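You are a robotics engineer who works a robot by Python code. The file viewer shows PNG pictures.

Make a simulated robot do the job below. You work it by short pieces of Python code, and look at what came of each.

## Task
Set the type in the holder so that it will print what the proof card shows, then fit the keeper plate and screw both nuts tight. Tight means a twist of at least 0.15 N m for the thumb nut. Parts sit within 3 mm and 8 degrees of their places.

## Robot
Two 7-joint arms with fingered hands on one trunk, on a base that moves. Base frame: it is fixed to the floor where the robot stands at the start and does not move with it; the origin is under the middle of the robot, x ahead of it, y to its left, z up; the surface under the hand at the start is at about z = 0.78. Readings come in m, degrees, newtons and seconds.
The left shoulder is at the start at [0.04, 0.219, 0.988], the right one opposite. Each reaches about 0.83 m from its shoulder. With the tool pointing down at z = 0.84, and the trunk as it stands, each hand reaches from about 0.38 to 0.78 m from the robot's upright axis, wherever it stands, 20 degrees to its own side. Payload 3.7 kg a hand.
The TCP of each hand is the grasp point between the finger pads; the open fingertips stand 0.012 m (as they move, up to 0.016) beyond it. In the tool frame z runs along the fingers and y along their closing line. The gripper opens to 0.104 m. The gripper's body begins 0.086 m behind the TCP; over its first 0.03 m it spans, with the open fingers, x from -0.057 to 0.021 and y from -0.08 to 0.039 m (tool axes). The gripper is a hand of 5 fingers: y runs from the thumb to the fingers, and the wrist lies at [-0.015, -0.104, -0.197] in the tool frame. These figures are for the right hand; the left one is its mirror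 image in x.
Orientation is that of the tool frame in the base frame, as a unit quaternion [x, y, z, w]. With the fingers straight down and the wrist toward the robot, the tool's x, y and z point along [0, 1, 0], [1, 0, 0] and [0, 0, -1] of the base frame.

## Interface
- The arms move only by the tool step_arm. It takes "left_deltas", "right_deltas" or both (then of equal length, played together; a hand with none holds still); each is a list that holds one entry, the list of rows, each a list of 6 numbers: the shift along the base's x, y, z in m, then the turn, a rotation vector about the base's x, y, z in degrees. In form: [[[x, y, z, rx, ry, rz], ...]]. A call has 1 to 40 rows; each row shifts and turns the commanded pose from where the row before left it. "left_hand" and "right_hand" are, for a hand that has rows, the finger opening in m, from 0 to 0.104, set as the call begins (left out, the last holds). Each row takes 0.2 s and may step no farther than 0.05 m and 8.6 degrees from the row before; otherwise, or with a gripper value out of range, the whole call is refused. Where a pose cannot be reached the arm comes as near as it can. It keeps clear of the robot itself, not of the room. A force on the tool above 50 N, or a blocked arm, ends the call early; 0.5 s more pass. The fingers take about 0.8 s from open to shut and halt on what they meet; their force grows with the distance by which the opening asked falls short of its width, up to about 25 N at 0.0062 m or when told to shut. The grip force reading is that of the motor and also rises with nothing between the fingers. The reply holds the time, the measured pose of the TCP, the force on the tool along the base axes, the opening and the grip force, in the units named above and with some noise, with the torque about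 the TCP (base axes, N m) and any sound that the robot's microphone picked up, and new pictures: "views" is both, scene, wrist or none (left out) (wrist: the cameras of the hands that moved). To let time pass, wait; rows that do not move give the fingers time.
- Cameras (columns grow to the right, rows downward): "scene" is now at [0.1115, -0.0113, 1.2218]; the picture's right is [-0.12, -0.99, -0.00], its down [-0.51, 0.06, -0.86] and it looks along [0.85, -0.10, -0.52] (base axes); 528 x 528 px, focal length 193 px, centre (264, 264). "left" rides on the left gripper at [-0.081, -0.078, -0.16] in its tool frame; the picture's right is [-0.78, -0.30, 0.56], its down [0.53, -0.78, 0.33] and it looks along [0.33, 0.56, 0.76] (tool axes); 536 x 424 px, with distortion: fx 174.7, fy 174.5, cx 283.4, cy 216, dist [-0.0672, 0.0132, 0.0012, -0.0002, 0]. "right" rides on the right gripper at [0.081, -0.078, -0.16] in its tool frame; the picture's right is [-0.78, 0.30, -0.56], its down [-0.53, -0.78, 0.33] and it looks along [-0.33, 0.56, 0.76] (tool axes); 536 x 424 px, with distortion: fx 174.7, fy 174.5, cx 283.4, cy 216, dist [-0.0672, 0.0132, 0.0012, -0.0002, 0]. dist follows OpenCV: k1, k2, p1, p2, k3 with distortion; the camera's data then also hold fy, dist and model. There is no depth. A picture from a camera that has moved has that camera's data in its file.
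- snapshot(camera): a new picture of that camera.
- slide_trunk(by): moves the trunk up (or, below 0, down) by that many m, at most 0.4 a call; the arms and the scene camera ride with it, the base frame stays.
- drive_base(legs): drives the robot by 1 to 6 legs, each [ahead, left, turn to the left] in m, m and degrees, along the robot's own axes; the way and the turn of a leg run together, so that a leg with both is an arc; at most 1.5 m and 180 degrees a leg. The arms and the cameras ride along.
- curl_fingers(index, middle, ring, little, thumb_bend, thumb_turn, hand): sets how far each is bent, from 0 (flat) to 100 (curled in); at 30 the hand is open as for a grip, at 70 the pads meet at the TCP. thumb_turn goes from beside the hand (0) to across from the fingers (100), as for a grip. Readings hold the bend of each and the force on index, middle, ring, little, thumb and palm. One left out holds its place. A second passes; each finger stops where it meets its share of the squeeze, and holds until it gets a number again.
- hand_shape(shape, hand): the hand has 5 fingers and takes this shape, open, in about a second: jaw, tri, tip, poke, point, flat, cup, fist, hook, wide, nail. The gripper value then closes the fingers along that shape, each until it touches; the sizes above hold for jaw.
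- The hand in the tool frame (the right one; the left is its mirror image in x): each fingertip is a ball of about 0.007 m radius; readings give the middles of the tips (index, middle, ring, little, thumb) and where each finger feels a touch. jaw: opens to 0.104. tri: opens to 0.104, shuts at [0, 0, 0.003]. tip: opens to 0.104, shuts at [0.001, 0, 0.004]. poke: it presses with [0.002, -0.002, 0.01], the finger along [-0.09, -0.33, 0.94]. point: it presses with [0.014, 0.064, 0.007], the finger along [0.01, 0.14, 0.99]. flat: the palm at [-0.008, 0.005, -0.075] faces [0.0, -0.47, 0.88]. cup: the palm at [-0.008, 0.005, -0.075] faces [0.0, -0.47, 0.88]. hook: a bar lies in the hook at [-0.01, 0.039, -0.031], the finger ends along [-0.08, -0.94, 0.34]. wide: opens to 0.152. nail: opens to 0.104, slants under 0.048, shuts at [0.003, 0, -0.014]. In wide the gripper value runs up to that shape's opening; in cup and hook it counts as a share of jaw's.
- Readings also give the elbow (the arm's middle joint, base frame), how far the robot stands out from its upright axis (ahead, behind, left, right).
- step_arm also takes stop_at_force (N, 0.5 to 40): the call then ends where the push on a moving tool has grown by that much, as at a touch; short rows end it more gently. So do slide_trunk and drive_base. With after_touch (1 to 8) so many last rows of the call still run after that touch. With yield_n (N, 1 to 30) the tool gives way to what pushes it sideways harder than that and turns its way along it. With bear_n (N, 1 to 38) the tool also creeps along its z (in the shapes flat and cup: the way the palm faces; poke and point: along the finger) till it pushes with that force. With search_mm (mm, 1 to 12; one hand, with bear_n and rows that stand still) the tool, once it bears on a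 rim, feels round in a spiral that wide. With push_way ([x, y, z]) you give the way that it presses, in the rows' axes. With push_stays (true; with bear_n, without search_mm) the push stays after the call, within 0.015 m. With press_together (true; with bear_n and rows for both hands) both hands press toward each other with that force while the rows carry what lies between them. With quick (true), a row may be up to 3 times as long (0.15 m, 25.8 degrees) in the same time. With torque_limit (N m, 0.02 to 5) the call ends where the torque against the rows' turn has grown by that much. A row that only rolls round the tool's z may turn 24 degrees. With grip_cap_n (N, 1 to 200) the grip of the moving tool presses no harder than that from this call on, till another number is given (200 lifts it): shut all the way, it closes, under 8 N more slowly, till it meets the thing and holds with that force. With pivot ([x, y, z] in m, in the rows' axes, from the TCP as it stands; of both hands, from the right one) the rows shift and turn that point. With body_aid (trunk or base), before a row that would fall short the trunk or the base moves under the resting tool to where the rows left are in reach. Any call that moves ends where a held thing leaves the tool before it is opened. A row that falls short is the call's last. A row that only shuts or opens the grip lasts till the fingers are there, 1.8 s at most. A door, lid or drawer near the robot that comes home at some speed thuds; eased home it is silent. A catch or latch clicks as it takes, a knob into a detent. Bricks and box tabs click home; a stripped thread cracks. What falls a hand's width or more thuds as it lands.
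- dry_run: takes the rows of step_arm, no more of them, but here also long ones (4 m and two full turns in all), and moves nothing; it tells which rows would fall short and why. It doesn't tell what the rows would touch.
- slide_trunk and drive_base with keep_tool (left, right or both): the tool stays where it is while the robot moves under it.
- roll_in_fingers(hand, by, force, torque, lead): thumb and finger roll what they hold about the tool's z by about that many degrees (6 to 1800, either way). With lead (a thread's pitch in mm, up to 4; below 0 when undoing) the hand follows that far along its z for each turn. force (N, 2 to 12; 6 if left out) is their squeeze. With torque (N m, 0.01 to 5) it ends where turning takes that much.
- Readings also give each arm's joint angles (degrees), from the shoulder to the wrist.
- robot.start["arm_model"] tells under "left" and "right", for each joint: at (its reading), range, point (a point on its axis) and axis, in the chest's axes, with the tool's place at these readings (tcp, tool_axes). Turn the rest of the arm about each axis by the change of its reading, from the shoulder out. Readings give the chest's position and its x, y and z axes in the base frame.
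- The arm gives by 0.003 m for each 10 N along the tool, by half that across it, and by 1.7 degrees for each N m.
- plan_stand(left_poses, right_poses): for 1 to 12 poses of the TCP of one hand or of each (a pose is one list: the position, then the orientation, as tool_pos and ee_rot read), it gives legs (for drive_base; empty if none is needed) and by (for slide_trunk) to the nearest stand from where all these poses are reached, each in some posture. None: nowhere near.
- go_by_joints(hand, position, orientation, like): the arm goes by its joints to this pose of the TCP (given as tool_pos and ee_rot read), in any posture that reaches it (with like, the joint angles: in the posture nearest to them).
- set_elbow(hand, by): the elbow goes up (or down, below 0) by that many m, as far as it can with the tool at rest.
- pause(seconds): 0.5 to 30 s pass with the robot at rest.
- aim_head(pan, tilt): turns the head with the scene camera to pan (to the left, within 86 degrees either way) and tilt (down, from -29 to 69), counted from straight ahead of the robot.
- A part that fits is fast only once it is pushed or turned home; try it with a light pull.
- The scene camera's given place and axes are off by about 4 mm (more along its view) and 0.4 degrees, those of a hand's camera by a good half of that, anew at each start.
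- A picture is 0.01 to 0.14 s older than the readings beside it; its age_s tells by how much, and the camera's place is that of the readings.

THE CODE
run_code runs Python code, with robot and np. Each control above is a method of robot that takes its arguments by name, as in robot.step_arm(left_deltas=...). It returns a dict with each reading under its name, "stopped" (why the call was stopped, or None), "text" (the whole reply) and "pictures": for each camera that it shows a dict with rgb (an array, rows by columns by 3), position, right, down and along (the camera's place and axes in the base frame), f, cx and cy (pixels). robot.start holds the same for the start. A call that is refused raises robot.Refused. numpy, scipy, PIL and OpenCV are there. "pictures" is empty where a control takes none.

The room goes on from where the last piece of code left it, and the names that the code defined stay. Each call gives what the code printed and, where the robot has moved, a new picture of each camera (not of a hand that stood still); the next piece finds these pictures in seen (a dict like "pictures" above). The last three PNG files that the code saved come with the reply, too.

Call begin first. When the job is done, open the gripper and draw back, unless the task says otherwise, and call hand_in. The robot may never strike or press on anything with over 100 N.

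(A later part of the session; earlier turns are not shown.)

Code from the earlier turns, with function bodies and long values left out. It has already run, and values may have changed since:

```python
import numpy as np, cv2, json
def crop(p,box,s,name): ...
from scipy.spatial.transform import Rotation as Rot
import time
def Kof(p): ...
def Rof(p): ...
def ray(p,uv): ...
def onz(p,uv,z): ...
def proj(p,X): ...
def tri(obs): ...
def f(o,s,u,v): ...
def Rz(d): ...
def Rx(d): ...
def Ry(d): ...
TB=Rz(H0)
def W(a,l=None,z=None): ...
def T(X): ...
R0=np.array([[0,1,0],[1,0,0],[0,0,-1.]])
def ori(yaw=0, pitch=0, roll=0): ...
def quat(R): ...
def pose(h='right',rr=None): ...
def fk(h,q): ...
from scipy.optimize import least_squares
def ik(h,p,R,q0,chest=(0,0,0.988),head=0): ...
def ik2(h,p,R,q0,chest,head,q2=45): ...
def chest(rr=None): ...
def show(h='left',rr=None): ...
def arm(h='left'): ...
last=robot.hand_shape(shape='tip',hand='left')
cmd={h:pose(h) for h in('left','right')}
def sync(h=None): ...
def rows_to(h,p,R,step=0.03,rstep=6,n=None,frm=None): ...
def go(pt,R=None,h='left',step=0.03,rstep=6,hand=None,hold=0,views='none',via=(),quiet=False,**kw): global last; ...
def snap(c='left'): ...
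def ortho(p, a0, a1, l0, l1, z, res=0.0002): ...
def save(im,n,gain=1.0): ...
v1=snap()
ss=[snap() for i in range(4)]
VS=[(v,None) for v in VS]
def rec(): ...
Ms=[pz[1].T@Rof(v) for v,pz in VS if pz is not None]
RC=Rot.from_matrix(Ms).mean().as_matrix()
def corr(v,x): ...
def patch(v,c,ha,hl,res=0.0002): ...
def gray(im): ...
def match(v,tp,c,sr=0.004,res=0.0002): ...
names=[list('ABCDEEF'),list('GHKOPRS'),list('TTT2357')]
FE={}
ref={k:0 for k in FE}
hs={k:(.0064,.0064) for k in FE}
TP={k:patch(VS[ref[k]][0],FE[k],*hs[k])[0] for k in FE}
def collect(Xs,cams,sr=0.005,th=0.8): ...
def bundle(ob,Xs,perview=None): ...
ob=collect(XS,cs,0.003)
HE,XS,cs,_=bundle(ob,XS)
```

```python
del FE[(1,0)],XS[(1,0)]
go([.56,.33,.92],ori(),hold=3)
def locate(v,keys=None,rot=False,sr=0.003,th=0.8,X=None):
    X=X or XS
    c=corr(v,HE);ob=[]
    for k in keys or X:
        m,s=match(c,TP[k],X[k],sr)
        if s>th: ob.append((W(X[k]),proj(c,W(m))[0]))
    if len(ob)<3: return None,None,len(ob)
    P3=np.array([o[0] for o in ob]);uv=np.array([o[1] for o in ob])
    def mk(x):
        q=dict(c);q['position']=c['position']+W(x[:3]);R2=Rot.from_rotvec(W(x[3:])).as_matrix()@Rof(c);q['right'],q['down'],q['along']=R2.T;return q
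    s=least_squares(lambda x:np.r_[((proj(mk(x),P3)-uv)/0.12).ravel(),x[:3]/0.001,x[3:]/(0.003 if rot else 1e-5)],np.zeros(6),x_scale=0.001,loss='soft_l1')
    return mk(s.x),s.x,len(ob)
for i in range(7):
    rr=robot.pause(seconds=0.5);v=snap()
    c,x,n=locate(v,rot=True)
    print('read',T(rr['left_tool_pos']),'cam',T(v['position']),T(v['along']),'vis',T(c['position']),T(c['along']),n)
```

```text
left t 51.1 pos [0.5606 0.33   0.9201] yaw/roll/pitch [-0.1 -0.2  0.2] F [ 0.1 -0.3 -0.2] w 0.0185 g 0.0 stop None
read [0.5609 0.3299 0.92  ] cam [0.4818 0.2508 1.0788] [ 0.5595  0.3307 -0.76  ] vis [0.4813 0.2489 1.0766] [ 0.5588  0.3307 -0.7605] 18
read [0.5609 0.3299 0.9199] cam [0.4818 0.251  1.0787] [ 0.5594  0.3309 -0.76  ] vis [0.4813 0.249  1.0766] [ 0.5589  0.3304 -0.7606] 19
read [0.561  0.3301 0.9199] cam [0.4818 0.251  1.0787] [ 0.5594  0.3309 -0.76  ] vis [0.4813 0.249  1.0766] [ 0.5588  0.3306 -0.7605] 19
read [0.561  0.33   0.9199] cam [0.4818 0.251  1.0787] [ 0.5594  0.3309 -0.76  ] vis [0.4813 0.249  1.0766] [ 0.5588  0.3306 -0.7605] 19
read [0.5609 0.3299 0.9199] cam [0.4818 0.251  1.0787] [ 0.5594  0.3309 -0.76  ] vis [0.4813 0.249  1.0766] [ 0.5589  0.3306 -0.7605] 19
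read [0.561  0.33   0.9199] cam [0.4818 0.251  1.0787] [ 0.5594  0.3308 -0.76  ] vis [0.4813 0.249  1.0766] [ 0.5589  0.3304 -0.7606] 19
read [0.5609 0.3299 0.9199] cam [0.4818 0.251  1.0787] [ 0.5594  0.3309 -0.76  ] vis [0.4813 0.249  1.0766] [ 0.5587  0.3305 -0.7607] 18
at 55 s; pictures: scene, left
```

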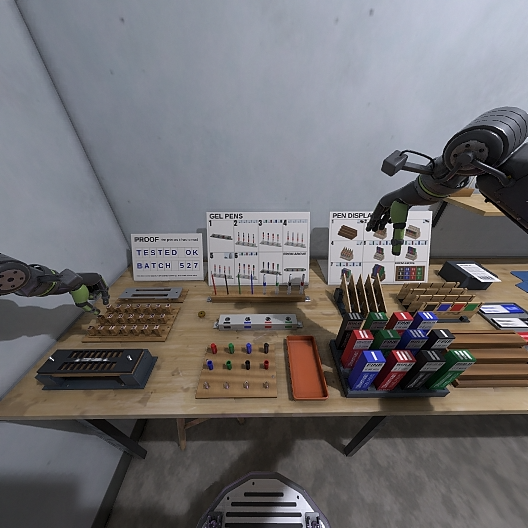

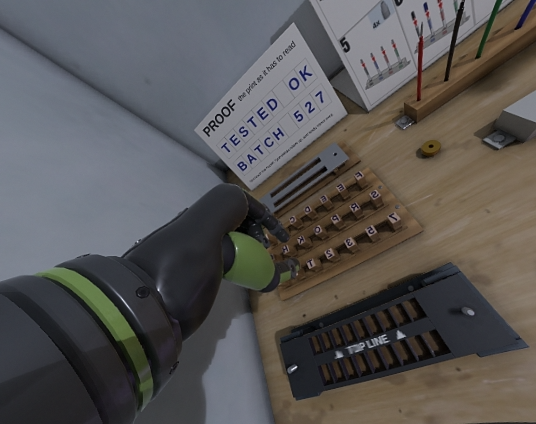

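```python
def settle(s=0.8):
    global last
    last=robot.pause(seconds=s);return last
VS_old=VS;VS=[]
t0=time.time()
for pt,o in [([.56,.33,.92],(0,0,0)),([.50,.36,.90],(0,0,0)),([.48,.31,.90],(0,0,0)),([.56,.30,.92],(35,0,0)),([.58,.35,.92],(65,0,0)),([.64,.38,.88],(0,0,0)),([.66,.42,.87],(0,0,0)),([.62,.30,.88],(0,0,0)),([.58,.22,.92],(-35,0,0)),([.64,.31,.90],(0,0,-20)),([.56,.35,.91],(0,0,20)),([.68,.33,.90],(0,28,0)),([.56,.36,.91],(0,28,0)),([.56,.30,.92],(0,-20,0))]:
    R=ori(*o)
    d=robot.dry_run(left_deltas=[rows_to('left',W(pt),R)])['text']
    if not d.startswith('every row'): print('skip',pt,o,d);continue
    go(pt,R,hold=1,quiet=True);settle(1.0);v=rec()
    p,Rt=pose('left')
    print(T(p)-pt,'cam in tool',Rt.T@(v['position']-p),Rt.T@v['along'],'elbow',T(last['left_elbow']).round(3),last['chest position'])
go([.56,.33,.92],ori())
print(time.time()-t0)
ob=collect(XS,[corr(v,HE) for v,_ in VS],0.003);print(len(ob))
HE,XS,cs,_=bundle(ob,XS);print(HE[:3]*1000,np.degrees(HE[3:]))
for k in XS: print(k,XS[k])
```

```text
[ 0.001  -0.     -0.0001] cam in tool [-0.0797 -0.0787 -0.1587] [0.3342 0.557  0.7603] elbow [0.17  0.413 1.089] [-0.004, -0.1444, 1.0939]
[-0.0006 -0.0011  0.0014] cam in tool [-0.0801 -0.0775 -0.1587] [0.3323 0.5564 0.7616] elbow [0.1   0.415 1.109] [-0.0035, -0.1444, 1.0926]
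[-0.001   0.0001  0.0009] cam in tool [-0.0819 -0.0778 -0.1596] [0.3348 0.5557 0.761 ] elbow [0.093 0.417 1.108] [-0.0034, -0.1443, 1.0898]
[-0.0004  0.0003  0.0007] cam in tool [-0.0808 -0.0779 -0.1589] [0.3347 0.5568 0.7602] elbow [0.216 0.404 1.081] [-0.0041, -0.1452, 1.0974]
[-0.0013  0.0002  0.0016] cam in tool [-0.0806 -0.078  -0.1582] [0.3346 0.5572 0.7601] elbow [0.258 0.384 1.065] [-0.0036, -0.1456, 1.0919]
[ 0.0001  0.0008 -0.0006] cam in tool [-0.0815 -0.0769 -0.1593] [0.3346 0.5542 0.7622] elbow [0.241 0.395 1.06 ] [-0.0035, -0.1462, 1.0893]
[-0.0008  0.      0.0003] cam in tool [-0.0811 -0.0777 -0.1592] [0.3351 0.5539 0.7622] elbow [0.265 0.383 1.052] [-0.0033, -0.1462, 1.0893]
[-0.0001  0.      0.0007] cam in tool [-0.0802 -0.0776 -0.1594] [0.3354 0.5537 0.7622] elbow [0.23  0.396 1.058] [-0.0037, -0.1463, 1.0893]
[ 0.0003 -0.0001 -0.0005] cam in tool [-0.0811 -0.078  -0.1597] [0.3338 0.556  0.7612] elbow [0.232 0.396 1.066] [-0.0039, -0.1453, 1.0932]
[-0.0019  0.0005  0.0002] cam in tool [-0.0799 -0.0777 -0.159 ] [0.3331 0.5546 0.7625] elbow [0.24  0.392 1.051] [-0.0021, -0.144, 1.088]
[-0.     -0.0003  0.001 ] cam in tool [-0.0816 -0.0784 -0.158 ] [0.337  0.5556 0.7601] elbow [0.184 0.41  1.073] [-0.0026, -0.1438, 1.088]
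[-0.0023  0.0006 -0.001 ] cam in tool [-0.0809 -0.0788 -0.1585] [0.333  0.5573 0.7607] elbow [0.205 0.404 1.054] [-0.0035, -0.1447, 1.0922]
[-0.0019  0.0003 -0.0002] cam in tool [-0.0805 -0.0779 -0.1585] [0.3352 0.554  0.762 ] elbow [0.095 0.418 1.119] [-0.003, -0.1446, 1.0846]
[-0.0006 -0.0005  0.0001] cam in tool [-0.0789 -0.0781 -0.1596] [0.3362 0.5562 0.76  ] elbow [0.26  0.384 1.046] [-0.0032, -0.144, 1.0856]
left t 92.9 pos [0.5597 0.3302 0.9208] yaw/roll/pitch [-0.4  0.1 -0.1] F [-0.3 -0.1 -0.1] w 0.0185 g 0.0 stop None
70.31341600418091
243
0 19 mean [ 1.1  -0.23] rms 0.84
1 14 mean [-0.25  0.54] rms 0.43
2 5 mean [-0.56 -0.04] rms 0.43
3 21 mean [-0.21  0.16] rms 0.21
4 24 mean [ 0.1 -0.1] rms 0.21
5 19 mean [0.18 0.62] rms 0.48
6 17 mean [-0.07 -0.15] rms 0.15
7 16 mean [0.77 0.23] rms 0.57
8 17 mean [-0.44  0.13] rms 0.41
9 16 mean [ 0.11 -0.13] rms 0.17
10 23 mean [-0.18 -0.25] rms 0.25
11 16 mean [-0.27 -0.01] rms 0.23
12 19 mean [0.15 0.07] rms 0.2
13 17 mean [ 0.56 -0.37] rms 0.48
[ 0.8048 -0.9875  2.6095] [-0.3493  0.2759 -0.1537]
(0, 0) [0.6527 0.4138 0.819 ]
(0, 1) [0.6531 0.3801 0.819 ]
(0, 2) [0.6526 0.3463 0.8187]
(0, 3) [0.6524 0.3123 0.8194]
(0, 4) [0.6528 0.2786 0.8191]
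(0, 5) [0.6529 0.2446 0.8192]
(0, 6) [0.6531 0.2108 0.8194]
(1, 1) [0.6079 0.3801 0.8195]
(1, 2) [0.6082 0.346  0.8193]
(1, 3) [0.6084 0.3121 0.8195]
(1, 4) [0.6085 0.2783 0.8195]
(1, 5) [0.6086 0.2445 0.8195]
(1, 6) [0.6091 0.2105 0.819 ]
(2, 0) [0.5636 0.4139 0.82  ]
(2, 1) [0.5637 0.3802 0.8194]
(2, 2) [0.564  0.3461 0.8196]
(2, 3) [0.5641 0.3118 0.8197]
(2, 4) [0.5643 0.278  0.8197]
(2, 5) [0.5645 0.2442 0.8193]
(2, 6) [0.565  0.2103 0.8191]
triL [0.4484 0.3459 0.8459]
TOP [0.4485 0.3242 0.846 ]
LINE [0.4486 0.2996 0.8461]
triR [0.4487 0.276  0.846 ]
at 93 s; pictures: scene
```

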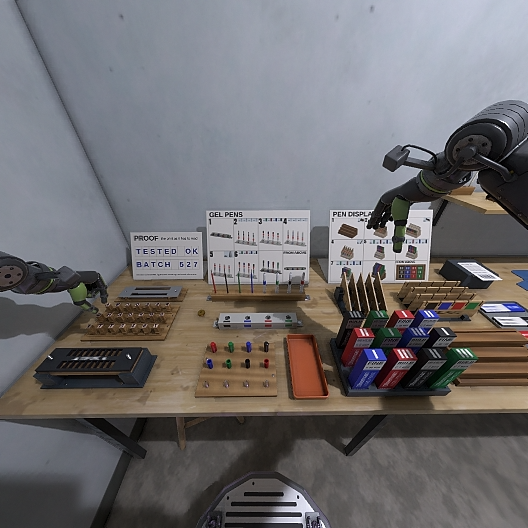

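```python
CM=[([.56,.33,.92],(0,0,0)),([.50,.36,.90],(0,0,0)),([.48,.31,.90],(0,0,0)),([.56,.30,.92],(35,0,0)),([.58,.35,.92],(65,0,0)),([.64,.38,.88],(0,0,0)),([.66,.42,.87],(0,0,0)),([.62,.30,.88],(0,0,0)),([.58,.22,.92],(-35,0,0)),([.64,.31,.90],(0,0,-20)),([.56,.35,.91],(0,0,20)),([.68,.33,.90],(0,28,0)),([.56,.36,.91],(0,28,0)),([.56,.30,.92],(0,-20,0))]
HE,XS,cs,pv=bundle(ob,XS,perview=[0.0006,0.0015]);print(HE[:3]*1000,np.degrees(HE[3:]))
print((pv*1000).round(2))
CT=np.mean([pz[1].T@(v['position']-pz[0]) for v,pz in VS+VS_old[4:]],0)
RC=Rot.from_matrix([pz[1].T@Rof(v) for v,pz in VS+VS_old[4:]]).mean().as_matrix();print(CT)
def tool_from_cam(c):
    # c: corrected camera
    Rn=Rof(c)@Rot.from_rotvec(HE[3:]).as_matrix().T
    pn=c['position']-Rn@HE[:3]
    Rt=Rn@RC.T
    return pn-Rt@CT,Rt
for (pt,o),c,(v,pz) in zip(CM,cs,VS):
    p,R=tool_from_cam(c);pc,Rc=tool_from_cam(corr(v,HE))
    print('vis-cmd',((T(p)-pt)*1000).round(1),T(Rot.from_matrix(R@ori(*o).T).as_rotvec(degrees=True)).round(2),'vis-read',(T(p-pz[0])*1000).round(1),'vis-camread',(T(p-pc)*1000).round(1))
for k in XS: print(k,XS[k])
```

```text
0 19 mean [ 0. -0.] rms 0.04
1 14 mean [-0.  0.] rms 0.05
2 5 mean [-0.  0.] rms 0.03
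3 21 mean [ 0. -0.] rms 0.05
4 24 mean [0.01 0.01] rms 0.08
5 19 mean [0. 0.] rms 0.03
6 17 mean [ 0. -0.] rms 0.04
7 16 mean [0. 0.] rms 0.03
8 17 mean [-0.  0.] rms 0.05
9 16 mean [-0. -0.] rms 0.04
10 23 mean [-0.    0.01] rms 0.05
11 16 mean [-0.  0.] rms 0.03
12 19 mean [ 0.   -0.01] rms 0.06
13 17 mean [ 0. -0.] rms 0.05
[ 1.3104 -1.167   2.3931] [-0.3266  0.1262 -0.1918]
[[ 0.96 -0.42 -1.03  0.8   1.14 -0.05]
 [-0.38  0.82 -0.46 -0.12 -0.17  0.08]
 [-0.25  0.18  0.31 -0.19 -0.27  0.46]
 [ 0.09  0.25  0.33  0.01 -0.2  -0.66]
 [ 0.64 -0.04  0.42 -0.22  0.48  0.54]
 [-0.25  0.32 -0.55 -1.45 -0.38 -1.29]
 [-0.09 -0.29  0.14  0.02 -0.26  0.66]
 [ 0.73  0.16  0.12 -0.14  0.53 -0.86]
 [-0.3   0.64  1.13 -0.35 -1.04  1.23]
 [ 0.12 -0.49 -0.16 -0.23 -0.49 -0.63]
 [-0.25 -0.32 -0.08  0.21 -0.32 -0.07]
 [-0.72 -0.23  0.05 -0.21  0.13 -0.7 ]
 [-0.21 -0.05 -0.54  0.11  0.35  0.56]
 [ 0.76 -0.24  0.27  1.59  0.86  0.3 ]]
[-0.0809 -0.0778 -0.1591]
vis-cmd [-0.  -0.4 -0. ] [-0.23 -0.21 -0.19] vis-read [-1.  -0.4  0.1] vis-camread [-0.5 -1.6  0.3]
vis-cmd [-0.9 -0.1  1.2] [-0.24 -0.13 -0.22] vis-read [-0.3  1.  -0.2] vis-camread [-0.8  0.6  0.3]
vis-cmd [-0.9 -0.4  1.3] [-0.2  -0.24 -0.22] vis-read [ 0.1 -0.5  0.4] vis-camread [ 0.1  0.5 -0.1]
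vis-cmd [-0.4  0.5  0.2] [-0.05  0.01 -0.24] vis-read [-0.   0.2 -0.5] vis-camread [-0.1  0.1 -0.4]
vis-cmd [-1.1  0.2  0.1] [ 0.3   0.05 -0.34] vis-read [ 0.2 -0.  -1.5] vis-camread [ 0.4 -0.2 -0.7]
vis-cmd [-0.   0.5 -0. ] [ 0.02  0.01 -0.42] vis-read [-0.2 -0.2  0.6] vis-camread [-0.7  0.3  0.4]
vis-cmd [-0.8 -0.1  0.4] [-0.01 -0.06 -0.4 ] vis-read [ 0.  -0.1  0.1] vis-camread [0.4 0.  0.1]
vis-cmd [-0.6  0.4  0.3] [-0.02 -0.01 -0.42] vis-read [-0.5  0.4 -0.4] vis-camread [-0.3 -0.5 -0.6]
vis-cmd [ 0.8  0.5 -0.7] [ 0.01 -0.04 -0.17] vis-read [ 0.5  0.6 -0.2] vis-camread [ 0.9  0.8 -0.8]
vis-cmd [-1.7  0.8 -0. ] [ 0.04 -0.22 -0.2 ] vis-read [ 0.2  0.3 -0.2] vis-camread [ 0.2 -0.2  0.3]
vis-cmd [-0.3 -0.3  0.4] [-0.16 -0.19 -0.08] vis-read [-0.3  0.  -0.6] vis-camread [ 0.3 -0.1  0.3]
vis-cmd [-2.4  0.8 -1.2] [ 0.01  0.27 -0.46] vis-read [-0.1  0.2 -0.2] vis-camread [0.1 0.4 0.5]
vis-cmd [-2.4  0.8 -0.7] [-0.03  0.08 -0.43] vis-read [-0.5  0.4 -0.5] vis-camread [-0.4 -0.1  0.4]
vis-cmd [-0.4  0.8  0.2] [-0.13 -0.12 -0.21] vis-read [0.1 1.3 0.1] vis-camread [ 0.1 -0.9 -0.7]
(0, 0) [0.6528 0.4136 0.8199]
(0, 1) [0.6531 0.3799 0.8201]
(0, 2) [0.6527 0.3462 0.8196]
(0, 3) [0.6528 0.3123 0.8196]
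(0, 4) [0.6532 0.2785 0.8194]
(0, 5) [0.6534 0.2446 0.8195]
(0, 6) [0.6536 0.2109 0.8195]
(1, 1) [0.6082 0.38   0.8199]
(1, 2) [0.6085 0.346  0.8197]
(1, 3) [0.6088 0.3119 0.8196]
(1, 4) [0.609  0.2781 0.8195]
(1, 5) [0.6092 0.2443 0.8195]
(1, 6) [0.6095 0.2105 0.8195]
(2, 0) [0.5639 0.414  0.8197]
(2, 1) [0.5641 0.3799 0.8197]
(2, 2) [0.5644 0.3459 0.8196]
(2, 3) [0.5645 0.3117 0.8196]
(2, 4) [0.5648 0.2779 0.8196]
(2, 5) [0.565  0.244  0.8195]
(2, 6) [0.5653 0.2102 0.8195]
triL [0.4484 0.3462 0.845 ]
TOP [0.4485 0.3243 0.845 ]
LINE [0.4487 0.2997 0.8449]
triR [0.4488 0.2759 0.8448]
at 93 s; pictures: none, as the robot has not moved
```

```python
def valid(c,a0,a1,l0,l1,z,res):
    q=dict(c);q['rgb']=np.repeat(MASK[:,:,None],3,2)*np.uint8(255)
    return ortho(q,a0,a1,l0,l1,z,res)[:,:,0]>250
MASK=np.ones((424,536),np.uint8)
cv2.fillPoly(MASK,[np.array([(0,270),(120,245),(180,205),(220,178),(245,182),(255,198),(280,212),(294,238),(288,252),(304,258),(304,274),(270,297),(222,286),(185,345),(175,375),(140,424),(0,424)])],0)
def merged(cams,a0,a1,l0,l1,z,res):
    ims=[]
    for c in cams:
        im=ortho(c,a0,a1,l0,l1,z,res).astype(np.float32);im[~valid(c,a0,a1,l0,l1,z,res)]=np.nan;ims.append(im)
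    return np.nan_to_num(np.nanmean(np.array(ims),0))
import warnings;warnings.filterwarnings('ignore')
def grid(im,a1,l1,res,step=0.01):
    im=np.ascontiguousarray(np.clip(im,0,255).astype(np.uint8))
    for a in np.arange(np.floor(a1/step)*step,a1-im.shape[0]*res,-step):
        y=int(round((a1-a)/res));cv2.line(im,(0,y),(14,y),(255,255,0),1);cv2.putText(im,'%.0f'%(a*1000),(16,y+4),0,.4,(255,255,0),1)
    for l in np.arange(np.floor(l1/step)*step,l1-im.shape[1]*res,-step):
        x=int(round((l1-l)/res));cv2.line(im,(x,0),(x,14),(255,255,0),1);cv2.putText(im,'%.0f'%(l*1000),(x-12,26),0,.4,(255,255,0),1)
    return im
hm=merged([cs[i] for i in(0,1,2,3,4,10,12)],.41,.49,.19,.43,.845,.0002)
save(grid(hm*2,.49,.43,.0002),'a.png')
save(grid(ortho(cs[12],.41,.49,.19,.43,.845,.0002)*2.,.49,.43,.0002),'b.png')
crop(cs[11],(380,230,536,424),6,'c.png')
```

```text
at 93 s; pictures: a.png, b.png, c.png
```

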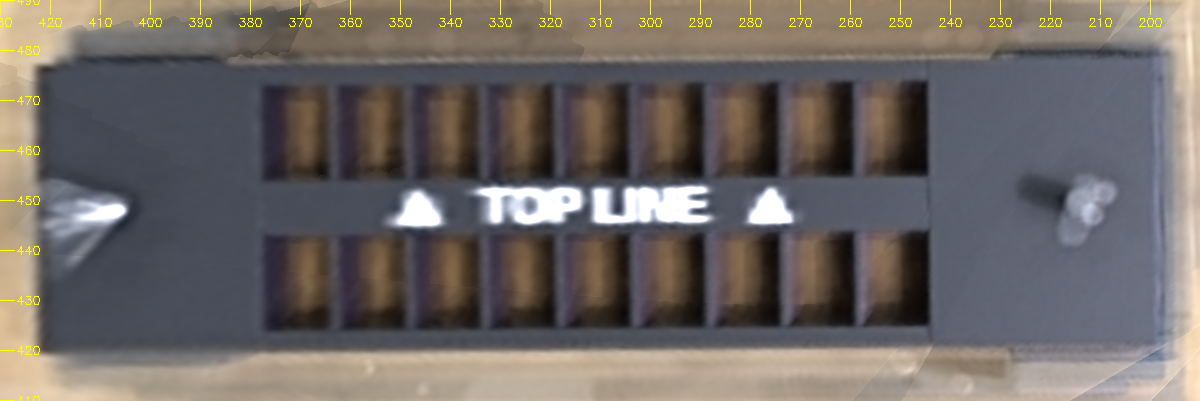

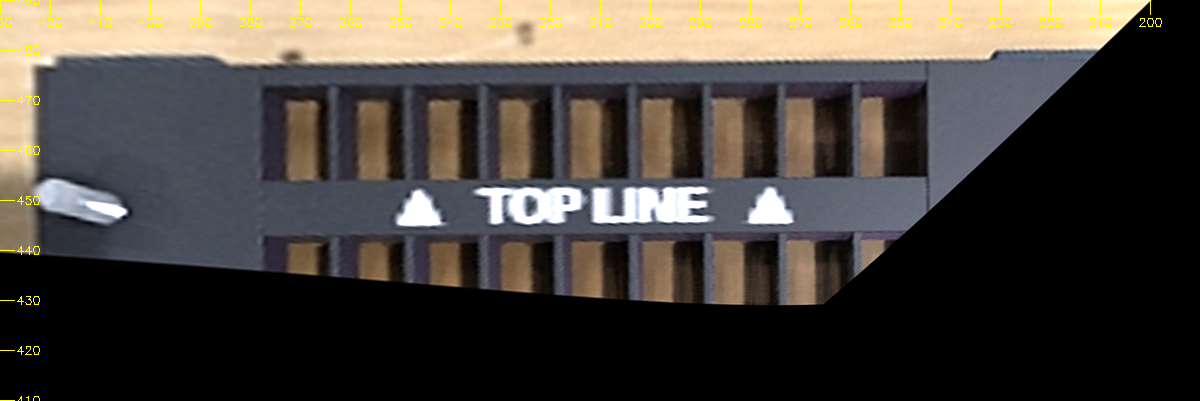

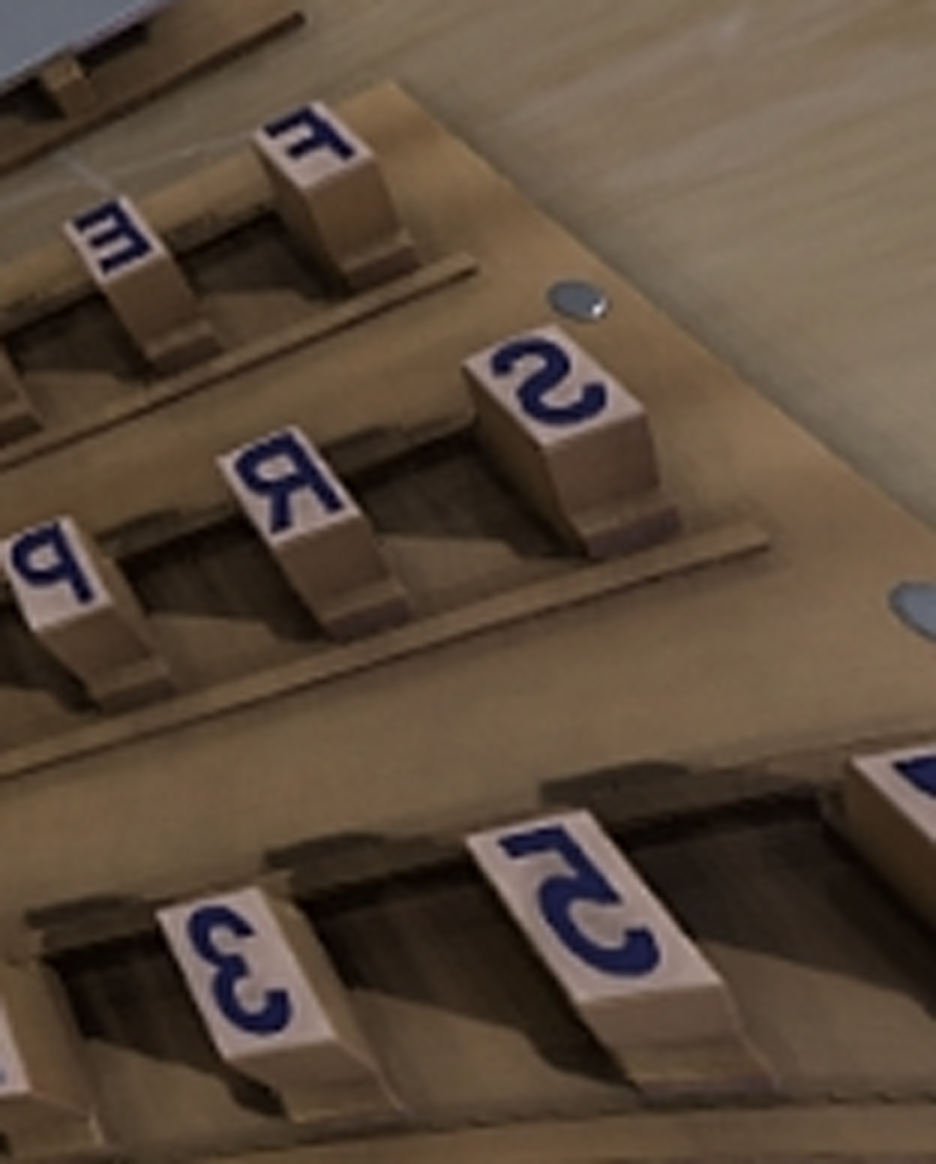

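```python
c=cs[11];o=(380,230)
top=T(onz(c,[f(o,6,*u) for u in[(464,363),(556,325),(645,414),(541,450)]],.8195));print(top*1000,top.mean(0))
def on_plane(c,uv,axis,val):
    v=T(ray(c,uv));o=T(c['position']);return o+v*((val-o[axis])/v[:,axis])[:,None]
af=top[2:,0].mean()
print('stem bottom',on_plane(c,[f(o,6,565,525),f(o,6,661,494)],0,af)*1000)
zs=on_plane(c,[f(o,6,565,525),f(o,6,661,494)],0,af)[:,2].mean()
ft=on_plane(c,[f(o,6,583,540),f(o,6,681,509)],2,zs);print('foot top',ft*1000)
print('foot bottom',on_plane(c,[f(o,6,590,558),f(o,6,682,530)],0,ft[:,0].mean())*1000)
# socket floor depth from view 12
c=cs[12];o3=T(c['position']);print(o3)
print('depth', (o3[2]-.845)*(0.3776-0.3728)/(0.3728-o3[1]) )
# profiles
im=ortho(c,.456,.471,.23,.39,.845,.0001).astype(float)
import matplotlib;matplotlib.use('Agg');import matplotlib.pyplot as plt
fig,ax=plt.subplots(3,1,figsize=(16,10))
for k in range(3): ax[0].plot(390-np.arange(im.shape[1])*.1,im[:,:,k].mean(0),'rgb'[k])
ax[0].set_xticks(np.arange(230,391,5));ax[0].grid()
for l0 in(.366,.306,.262):
    im=merged([cs[i] for i in(0,3,4,10)],.415,.483,l0,l0+.004,.845,.0001)
    ax[1].plot(483-np.arange(im.shape[0])*.1,im[:,:,2].mean(1),label=str(l0))
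ax[1].legend();ax[1].set_xticks(np.arange(415,484,2));ax[1].grid();ax[1].set_ylim(0,90)
tm=merged([cs[i] for i in(0,3,4,5,6,7,9,11)],.55,.667,.195,.43,.8196,.0002)
ax[2].imshow(np.clip(tm*1.5,0,255).astype(np.uint8));plt.tight_layout();plt.savefig('a.png')
save(grid(tm*1.4,.667,.43,.0002),'b.png')
```

```text
[[615.2174 216.2988 819.5   ]
 [615.4163 204.6187 819.5   ]
 [602.9163 205.005  819.5   ]
 [602.9603 216.6115 819.5   ]] [0.6091 0.2106 0.8195]
stem bottom [[602.9383 216.3895 794.7419]
 [602.9383 204.8658 794.8404]]
foot top [[600.7909 215.9737 794.7911]
 [600.8509 204.44   794.7911]]
foot bottom [[600.8209 215.7358 787.9143]
 [600.8209 204.749  787.9793]]
[0.4164 0.2802 1.0125]
depth 0.008675739085625288
Traceback (most recent call last):
  File "code20", line 16, in <module>
    import matplotlib;matplotlib.use('Agg');import matplotlib.pyplot as plt
    ^^^^^^^^^^^^^^^^^
ModuleNotFoundError: No module named 'matplotlib'
at 93 s; pictures: none, as the robot has not moved
```

```python
from scipy.signal import find_peaks
from scipy.ndimage import gaussian_filter1d
c=cs[12]
im=ortho(c,.456,.471,.23,.39,.845,.0001).astype(float)
pr=gaussian_filter1d(im[:,:,2].mean(0)-0.5*im[:,:,0].mean(0),3)
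g=np.gradient(im[:,:,1].mean(0));g=gaussian_filter1d(g,3)
print('up edges',(390-find_peaks(g,height=.4)[0]*.1).round(1));print('down edges',(390-find_peaks(-g,height=.4)[0]*.1).round(1))
for l0 in(.365,.335,.305,.275,.246):
    im=merged([cs[i] for i in(0,3,4,10)],.415,.483,l0,l0+.003,.845,.0001)
    g=gaussian_filter1d(np.gradient(im[:,:,2].mean(1)),3)
    print(l0,'dn',(483-find_peaks(-g,height=.6)[0]*.1).round(1),'up',(483-find_peaks(g,height=.6)[0]*.1).round(1))
tm=merged([cs[i] for i in(0,3,4,5,6,7,9,11)],.55,.667,.195,.43,.8196,.0002)
# face centres: fit a bright-or-blue square by the blue channel
FC={}
for i in range(3):
  for j in range(7):
    X=XS.get((i,j),np.array([.6079,.4139,.8197]))
    ps=[]
    for vi in (5,6,7,9,11,4):
        q=dict(cs[vi]);q['rgb']=np.repeat(MASK[:,:,None],3,2)*np.uint8(255)
        m,ok=patch(q,X,.01,.01,.0001)
        if ok and m.min()>250: ps.append(patch(cs[vi],X,.01,.01,.0001)[0])
    if not ps: print('none',i,j);FC[(i,j)]=X;continue
    im=np.mean(ps,0);s=im[:,:,2]-0.35*im[:,:,0]
    ga=gaussian_filter1d(np.gradient(s[:,50:151].mean(1)),2);gl=gaussian_filter1d(np.gradient(s[50:151].mean(0)),2)
    a0=25+ga[25:55].argmax();a1=145+ga[145:175].argmin();l0=25+gl[25:55].argmax();l1=145+gl[145:175].argmin()
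    FC[(i,j)]=np.array([X[0]-((a0+a1)/2-100)*1e-4,X[1]-((l0+l1)/2-100)*1e-4,.8196])
    print(names[i][j],(FC[(i,j)]*1000).round(1),'size',(a1-a0)/10,(l1-l0)/10,len(ps))
save(grid(tm*1.4,.667,.43,.0002),'b.png')
```

```text
up edges [372.6 364.3 358.4 349.4 344.2 334.4 330.1 319.4 315.9 312.5 304.5 301.7 289.5 287.5 284.6 274.6 272.9 259.5 257.9 246.4 244.5]
down edges [377.8 366.7 362.6 352.5 347.7 338.2 332.7 324.  317.7 309.9 308.  302.9 295.7 292.9 281.5 280.1 277.7 267.3 263.3 253.4 251.9]
0.365 dn [457.5 428.7] up [478.3 454.  424.1 419.8]
0.335 dn [480.1 451.  443.4 418.4] up [478.6 454.3 452.4 424.2 420. ]
0.305 dn [480.3 473.5 445.6 443.1 418.9] up [478.7 454.6 452.6 446.9 424.5 420.2]
0.275 dn [480.8 473.6 445.5 443.5 419.1] up [478.9 454.7 452.1 447.4 424.7 420.4]
0.246 dn [481.1 473.9 443.9] up [479.  454.9 424.9 420.7]
A [652.2 414.4 819.6] size 13.5 13.1 2
B [652.5 380.3 819.6] size 13.6 12.6 3
C [652.8 346.5 819.6] size 13.2 12.3 4
D [653.  312.6 819.6] size 13.4 12.3 4
E [653.4 278.7 819.6] size 13.8 11.9 6
E [653.6 244.7 819.6] size 13.7 11.8 6
F [654.  210.9 819.6] size 13.5 11.8 6
G [608.3 414.  819.6] size 12.9 12.8 5
H [608.4 380.2 819.6] size 12.9 12.7 4
K [608.8 346.  819.6] size 12.9 12.2 4
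O [609.  312.2 819.6] size 12.8 12.2 5
P [609.4 278.3 819.6] size 12.9 11.8 6
R [609.5 244.3 819.6] size 12.8 12.0 6
S [609.7 210.4 819.6] size 12.7 11.7 5
T [564.4 413.5 819.6] size 12.8 12.3 4
T [564.6 379.6 819.6] size 12.7 12.2 4
T [564.9 345.8 819.6] size 12.8 12.2 5
2 [565.  311.9 819.6] size 12.6 11.9 5
3 [565.3 277.9 819.6] size 12.5 11.9 6
5 [565.5 244.  819.6] size 12.5 11.8 5
7 [565.8 210.  819.6] size 12.6 11.7 4
at 93 s; pictures: b.png
```

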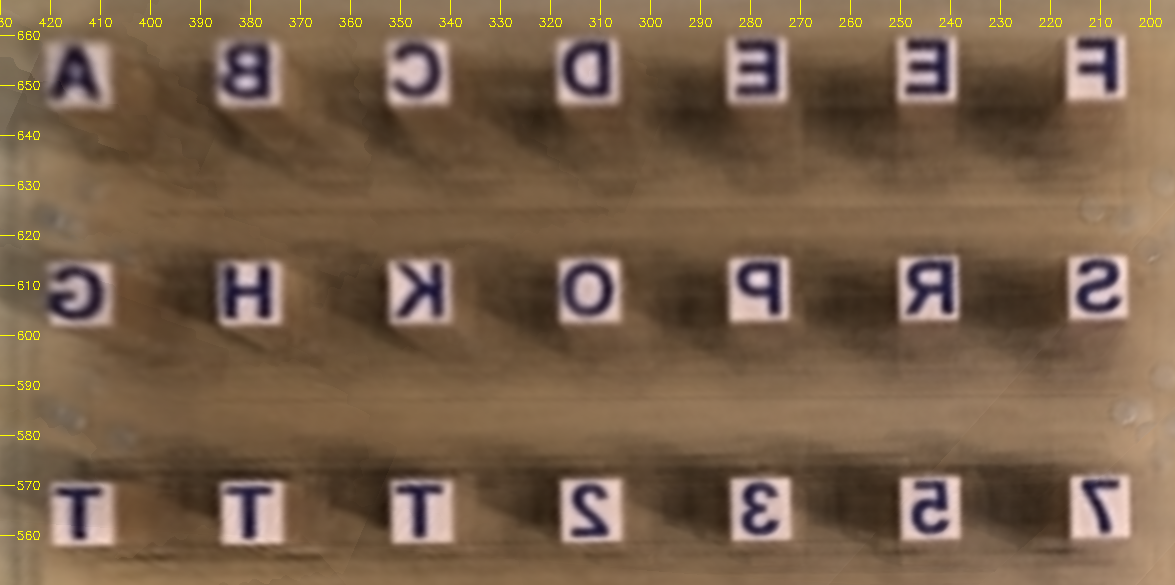

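```python
YAW=0.4
def sock(row,j):  # row 0 = far (top line), j from the left
    d=Rz(YAW)@np.array([0.01505 if row==0 else -0.01505,(4-j)*0.015,0])
    return np.array([.44895,.3111,.845])+d
def slot(i,j):
    d=Rz(YAW)@np.array([(1-i)*0.04405,(3-j)*0.03395,0])
    return np.array([.6091,.3121,.8196])+d
print(np.array([(slot(i,j)-FC[(i,j)])[:2]*1000 for i in range(3) for j in range(7)]).round(1).T)
def toolcam():
    # left camera in the tool frame
    R=RC;p=CT+R@HE[:3];R2=R@Rot.from_rotvec(HE[3:]).as_matrix()
    q=dict(VS[0][0]);q['position']=p;q['right'],q['down'],q['along']=R2.T;return q
def virt(v,cam,center,half=0.035,n=700,up=(0,0,-1)):
    # undistorted view that looks straight at center (cam's frame)
    o=np.array(cam['position']);z=np.array(center)-o;D=np.linalg.norm(z);z/=D
    x=np.cross(z,up);x/=np.linalg.norm(x);y=np.cross(z,x)
    fz=n/2/half*D
    q=dict(position=o,right=x,down=y,along=z,f=fz,cx=n/2-.5,cy=n/2-.5)
    U,V=np.meshgrid(np.arange(n),np.arange(n))
    X=o+z+np.outer((U.ravel()-q['cx'])/fz,x)+np.outer((V.ravel()-q['cy'])/fz,y)
    uv=proj(cam,X).astype(np.float32)
    q['rgb']=cv2.remap(np.ascontiguousarray(v['rgb']),uv[:,0].reshape(n,n),uv[:,1].reshape(n,n),cv2.INTER_CUBIC)
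    return q
def ball(q,im,X,r,col=(255,255,0)):
    uv=proj(q,X)[0];d=np.linalg.norm(X-q['position'])
    cv2.circle(im,(int(uv[0]*8),int(uv[1]*8)),int(r/d*q['f']*8),col,1,cv2.LINE_AA,3)
go([.50,.20,.93],ori(YAW),hand=0.013,hold=4);settle()
print(last['left_fingertips'],last['left_bend'],last['left_gripper_width'])
v=snap();q=virt(v,toolcam(),[0,0,0]);im=np.clip(q['rgb']*1.6,0,255).astype(np.uint8)
for k in(0,4): ball(q,im,np.array(last['left_fingertips'][k]),.007)
go([.50,.20,.93],hand=0.024,hold=4);settle()
print(last['left_fingertips'],last['left_bend'],last['left_gripper_width'])
v=snap();q=virt(v,toolcam(),[0,0,0]);im2=np.clip(q['rgb']*1.6,0,255).astype(np.uint8)
for k in(0,4): ball(q,im2,np.array(last['left_fingertips'][k]),.007)
save(np.hstack([im,im2]),'a.png')
```

```text
[[ 0.3  0.2  0.1  0.1 -0.  -0.  -0.1  0.   0.2  0.1  0.1 -0.   0.1  0.1 -0.   0.  -0.1  0.   0.  -0.  -0. ]
 [-0.1  0.  -0.2 -0.2 -0.3 -0.2 -0.3 -0.1 -0.2  0.  -0.1 -0.2 -0.1 -0.2  0.1  0.1 -0.1 -0.1 -0.1 -0.1 -0.1]]
left t 94.7 pos [0.4999 0.2    0.9284] yaw/roll/pitch [ 0.2 -0.3 -0.2] F [0.3 0.6 0.9] w 0.0104 g 0.0 stop None
[[0.0001, 0.0126, 0.0039], [0.0093, -0.0042, -0.0475], [0.0252, -0.0073, -0.0545], [0.0365, -0.0081, -0.0609], [0.0, -0.014, 0.0035]] [64.0, 93.0, 95.0, 96.0, 66.0, 100.0] 0.0104
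left t 97.1 pos [0.5    0.2001 0.9283] yaw/roll/pitch [ 0.2 -0.3 -0.2] F [-0.5 -0.8  0.2] w 0.0218 g 0.0 stop None
[[-0.0007, 0.0188, 0.0043], [0.0078, -0.0045, -0.046], [0.0252, -0.0073, -0.0545], [0.0365, -0.0081, -0.0609], [-0.0003, -0.0196, 0.0025]] [60.0, 93.0, 95.0, 96.0, 61.0, 100.0] 0.0218
at 98 s; pictures: scene, left, a.png
```

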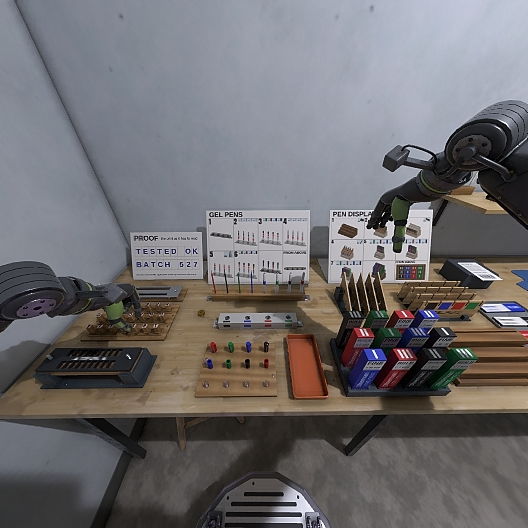

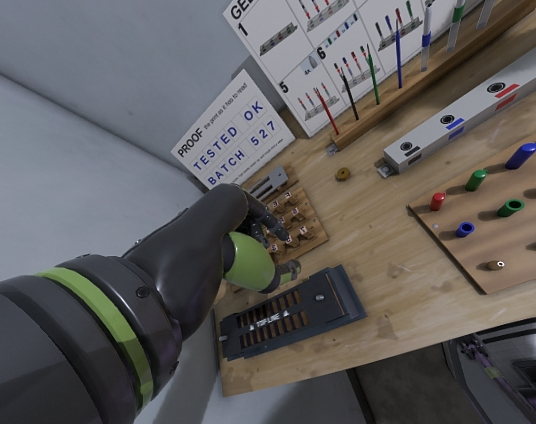

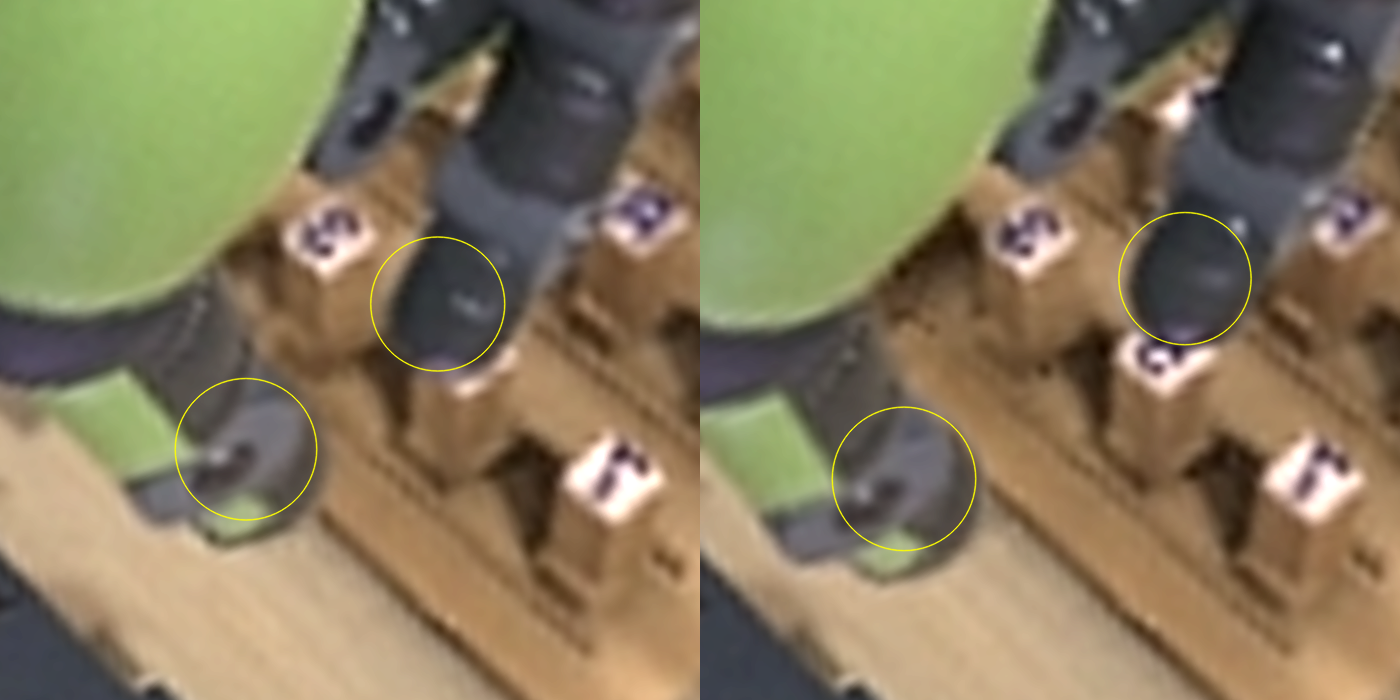

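```python
# rebuild landmark templates from calibrated views (merged), and add fixed ones
def vis_ok(c,X,ha,hl):
    q=dict(c);q['rgb']=np.repeat(MASK[:,:,None],3,2)*np.uint8(255)
    m,ok=patch(q,X,ha,hl,.001);return ok and m.min()>250
def mtemplate(X,ha,hl,cams):
    ps=[patch(c,X,ha,hl)[0] for c in cams if vis_ok(c,X,ha,hl)]
    return np.mean(ps,0) if ps else None
LM={};TP={}
for i in range(3):
    for j in range(7):
        LM[(i,j)]=slot(i,j);TP[(i,j)]=mtemplate(LM[(i,j)],.0066,.0062,[cs[k] for k in(4,5,6,7,9,11)])
for k in('triL','TOP','LINE','triR'):
    LM[k]=XS[k].copy();LM[k][2]=.845;TP[k]=mtemplate(LM[k],*hs[k],[cs[n] for n in(0,1,2,3,4,10,12)])
def locate(v,keys=None,sr=0.003,th=0.8,rs=0.002,verbose=False):
    c=corr(v,HE);ob=[];ks=[]
    for k in keys or LM:
        if not vis_ok(c,LM[k],*(np.array(TP[k].shape[:2])*1e-4)): continue
        m,s=match(c,TP[k],LM[k],sr)
        if s>th: ob.append((W(LM[k]),proj(c,W(m))[0]));ks.append(k)
    if len(ob)<3: print('few landmarks',ks);return c,0
    P3=np.array([o[0] for o in ob]);uv=np.array([o[1] for o in ob])
    def mk(x):
        q=dict(c);q['position']=c['position']+W(x[:3]);R2=Rot.from_rotvec(W(x[3:])).as_matrix()@Rof(c);q['right'],q['down'],q['along']=R2.T;return q
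    s=least_squares(lambda x:np.r_[((proj(mk(x),P3)-uv)/0.08).ravel(),x[:3]/0.0007,x[3:]/rs],np.zeros(6),x_scale=0.001,loss='soft_l1')
    e=np.linalg.norm(proj(mk(s.x),P3)-uv,axis=1)
    if verbose: print('  n',len(ob),'med',np.median(e).round(2),'bad',[(k,round(x,2)) for k,x in zip(ks,e) if x>.3],'dx',(s.x[:3]*1000).round(2),'dr',np.degrees(s.x[3:]).round(2))
    return mk(s.x),len(ob)
def look(verbose=True,keys=None):
    v=snap();c,n=locate(v,keys=keys,verbose=verbose);p,R=tool_from_cam(c)
    E=Rot.from_matrix(TB.T@R@R0.T).as_euler('ZXY',degrees=True)
    if verbose: print('  vis pos',(T(p)*1000).round(2),'-cmd',(T(p-cmd['left'][0])*1000).round(2),'ypr',np.array([E[0],E[1],-E[2]]).round(2))
    return c,T(p),R
RW=ori(YAW+0.3)
s=slot(1,2)
go(s+[0,0,.022],RW,via=[s+[0,0,.07]],hand=0.024,hold=2);settle(.5)
c,p,R=look()
def boxes(q,Xc,R=np.eye(3),im=None,col=(0,255,255),frame=W):
    # Xc: centre of the piece's top face; R: piece axes (a,l,z)
    im=np.clip(q['rgb']*1.5,0,255).astype(np.uint8) if im is None else im
    for (ha,hl,z0,z1) in[(.0062,.0058,0,-.025),(.0085,.0058,-.025,-.033)]:
        pts=np.array([[sa*ha,sl*hl,z] for z in(z0,z1) for sa,sl in[(1,1),(1,-1),(-1,-1),(-1,1)]])
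        uv=(proj(q,frame(Xc+pts@R.T))*8).astype(int)
        for a,b in[(0,1),(1,2),(2,3),(3,0),(5,6),(6,7),(1,5),(2,6),(3,7)]: cv2.line(im,tuple(uv[a]),tuple(uv[b]),col,1,cv2.LINE_AA,3)
    return im
q=virt(c,c,W(s),up=(0,0,1));q=virt(c,c,W(s),up=(0,0,1));save(boxes(q,s),'a.png')
```

```text
left t 100.2 pos [0.6061 0.3465 0.8415] yaw/roll/pitch [ 0.2 -0.3 -0.2] F [0.4 0.  0. ] w 0.022 g 0.2 stop None
  n 15 med 0.03 bad [] dx [ 0.23  0.15 -0.82] dr [-0.01  0.06  0.04]
  vis pos [606.65 346.56 840.94] -cmd [-2.21  0.51 -0.66] ypr [ 0.24 -0.32 -0.07]
at 101 s; pictures: scene, left, a.png
```

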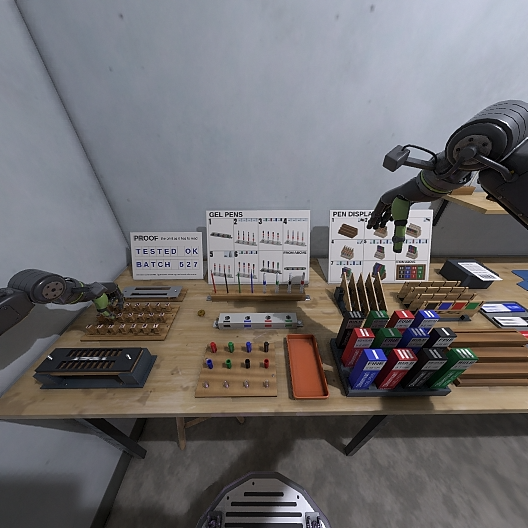

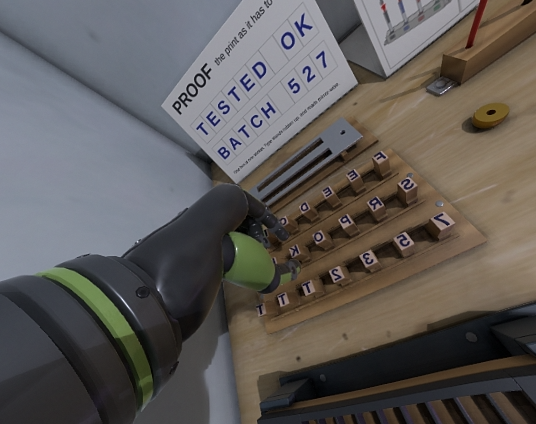

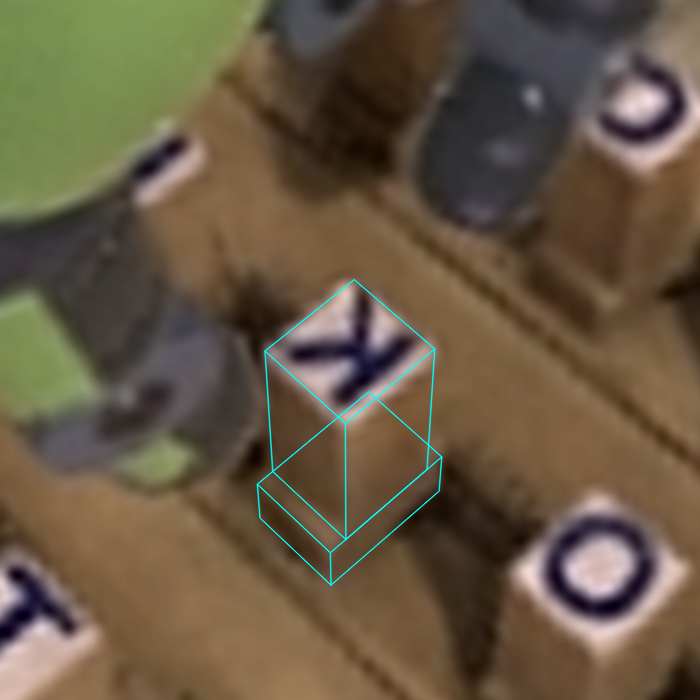

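```python
def nudge(d,dR=None,hold=1,h='left',**kw):
    p0,Rq=cmd[h]
    return go(T(p0)+np.array(d,float),Rq if dR is None else dR@Rq,h=h,hold=hold,quiet=True,**kw)
RT=ori(YAW)
def servo(tgt,Rt=None,tol=0.00025,it=5,off=np.zeros(3),verbose=True,keys=None,ztol=0.0006):
    # brings the tool point off (tool frame) to tgt (table frame)
    Rt=RT if Rt is None else Rt
    for i in range(it+1):
        c,p,R=look(False,keys)
        e=np.array(tgt)-(p+T(R@off));er=Rot.from_matrix(Rt@R.T).as_rotvec(degrees=True)
        if verbose: print('  servo',i,'err',(e*1000).round(2),'rot',T(er).round(2))
        if (np.abs(e[:2]).max()<tol and abs(e[2])<ztol and np.abs(er).max()<0.5) or i==it: break
        dR=Rot.from_rotvec(er,degrees=True).as_matrix() if np.abs(er).max()>0.3 else np.eye(3)
        e2=np.array(tgt)-(p+T(dR@R@off))
        assert np.abs(e2).max()<0.012
        nudge(e2,dR);settle(.5)
    return c,p,R
c,p,R=servo(s+[0,0,.022])
nudge([0,0,-.024],step=.008,stop_at_force=4);show();settle(.5)
c,p,R=servo(s+[0,0,-.002])
q=virt(c,c,W(s),up=(0,0,1));save(boxes(q,s),'a.png')
```

```text
servo 0 err [ 2.21 -0.51  0.65] rot [ 0.32 -0.07  0.16]
  servo 1 err [-0.25 -0.47 -0.34] rot [ 0.32 -0.06  0.15]
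  servo 2 err [-0.09 -0.11  0.13] rot [ 0.33 -0.06  0.16]
left t 104.2 pos [0.6095 0.3451 0.8178] yaw/roll/pitch [ 0.1 -0.3 -0. ] F [-0.3  0.2  0.3] w 0.022 g 0.1 stop None
  servo 0 err [-0.18  0.3  -0.58] rot [ 0.34 -0.08  0.16]
  servo 1 err [-0.03 -0.29 -0.06] rot [ 0.37 -0.1   0.15]
  servo 2 err [0.1  0.16 0.37] rot [ 0.36 -0.09  0.17]
at 107 s; pictures: scene, left, a.png
```

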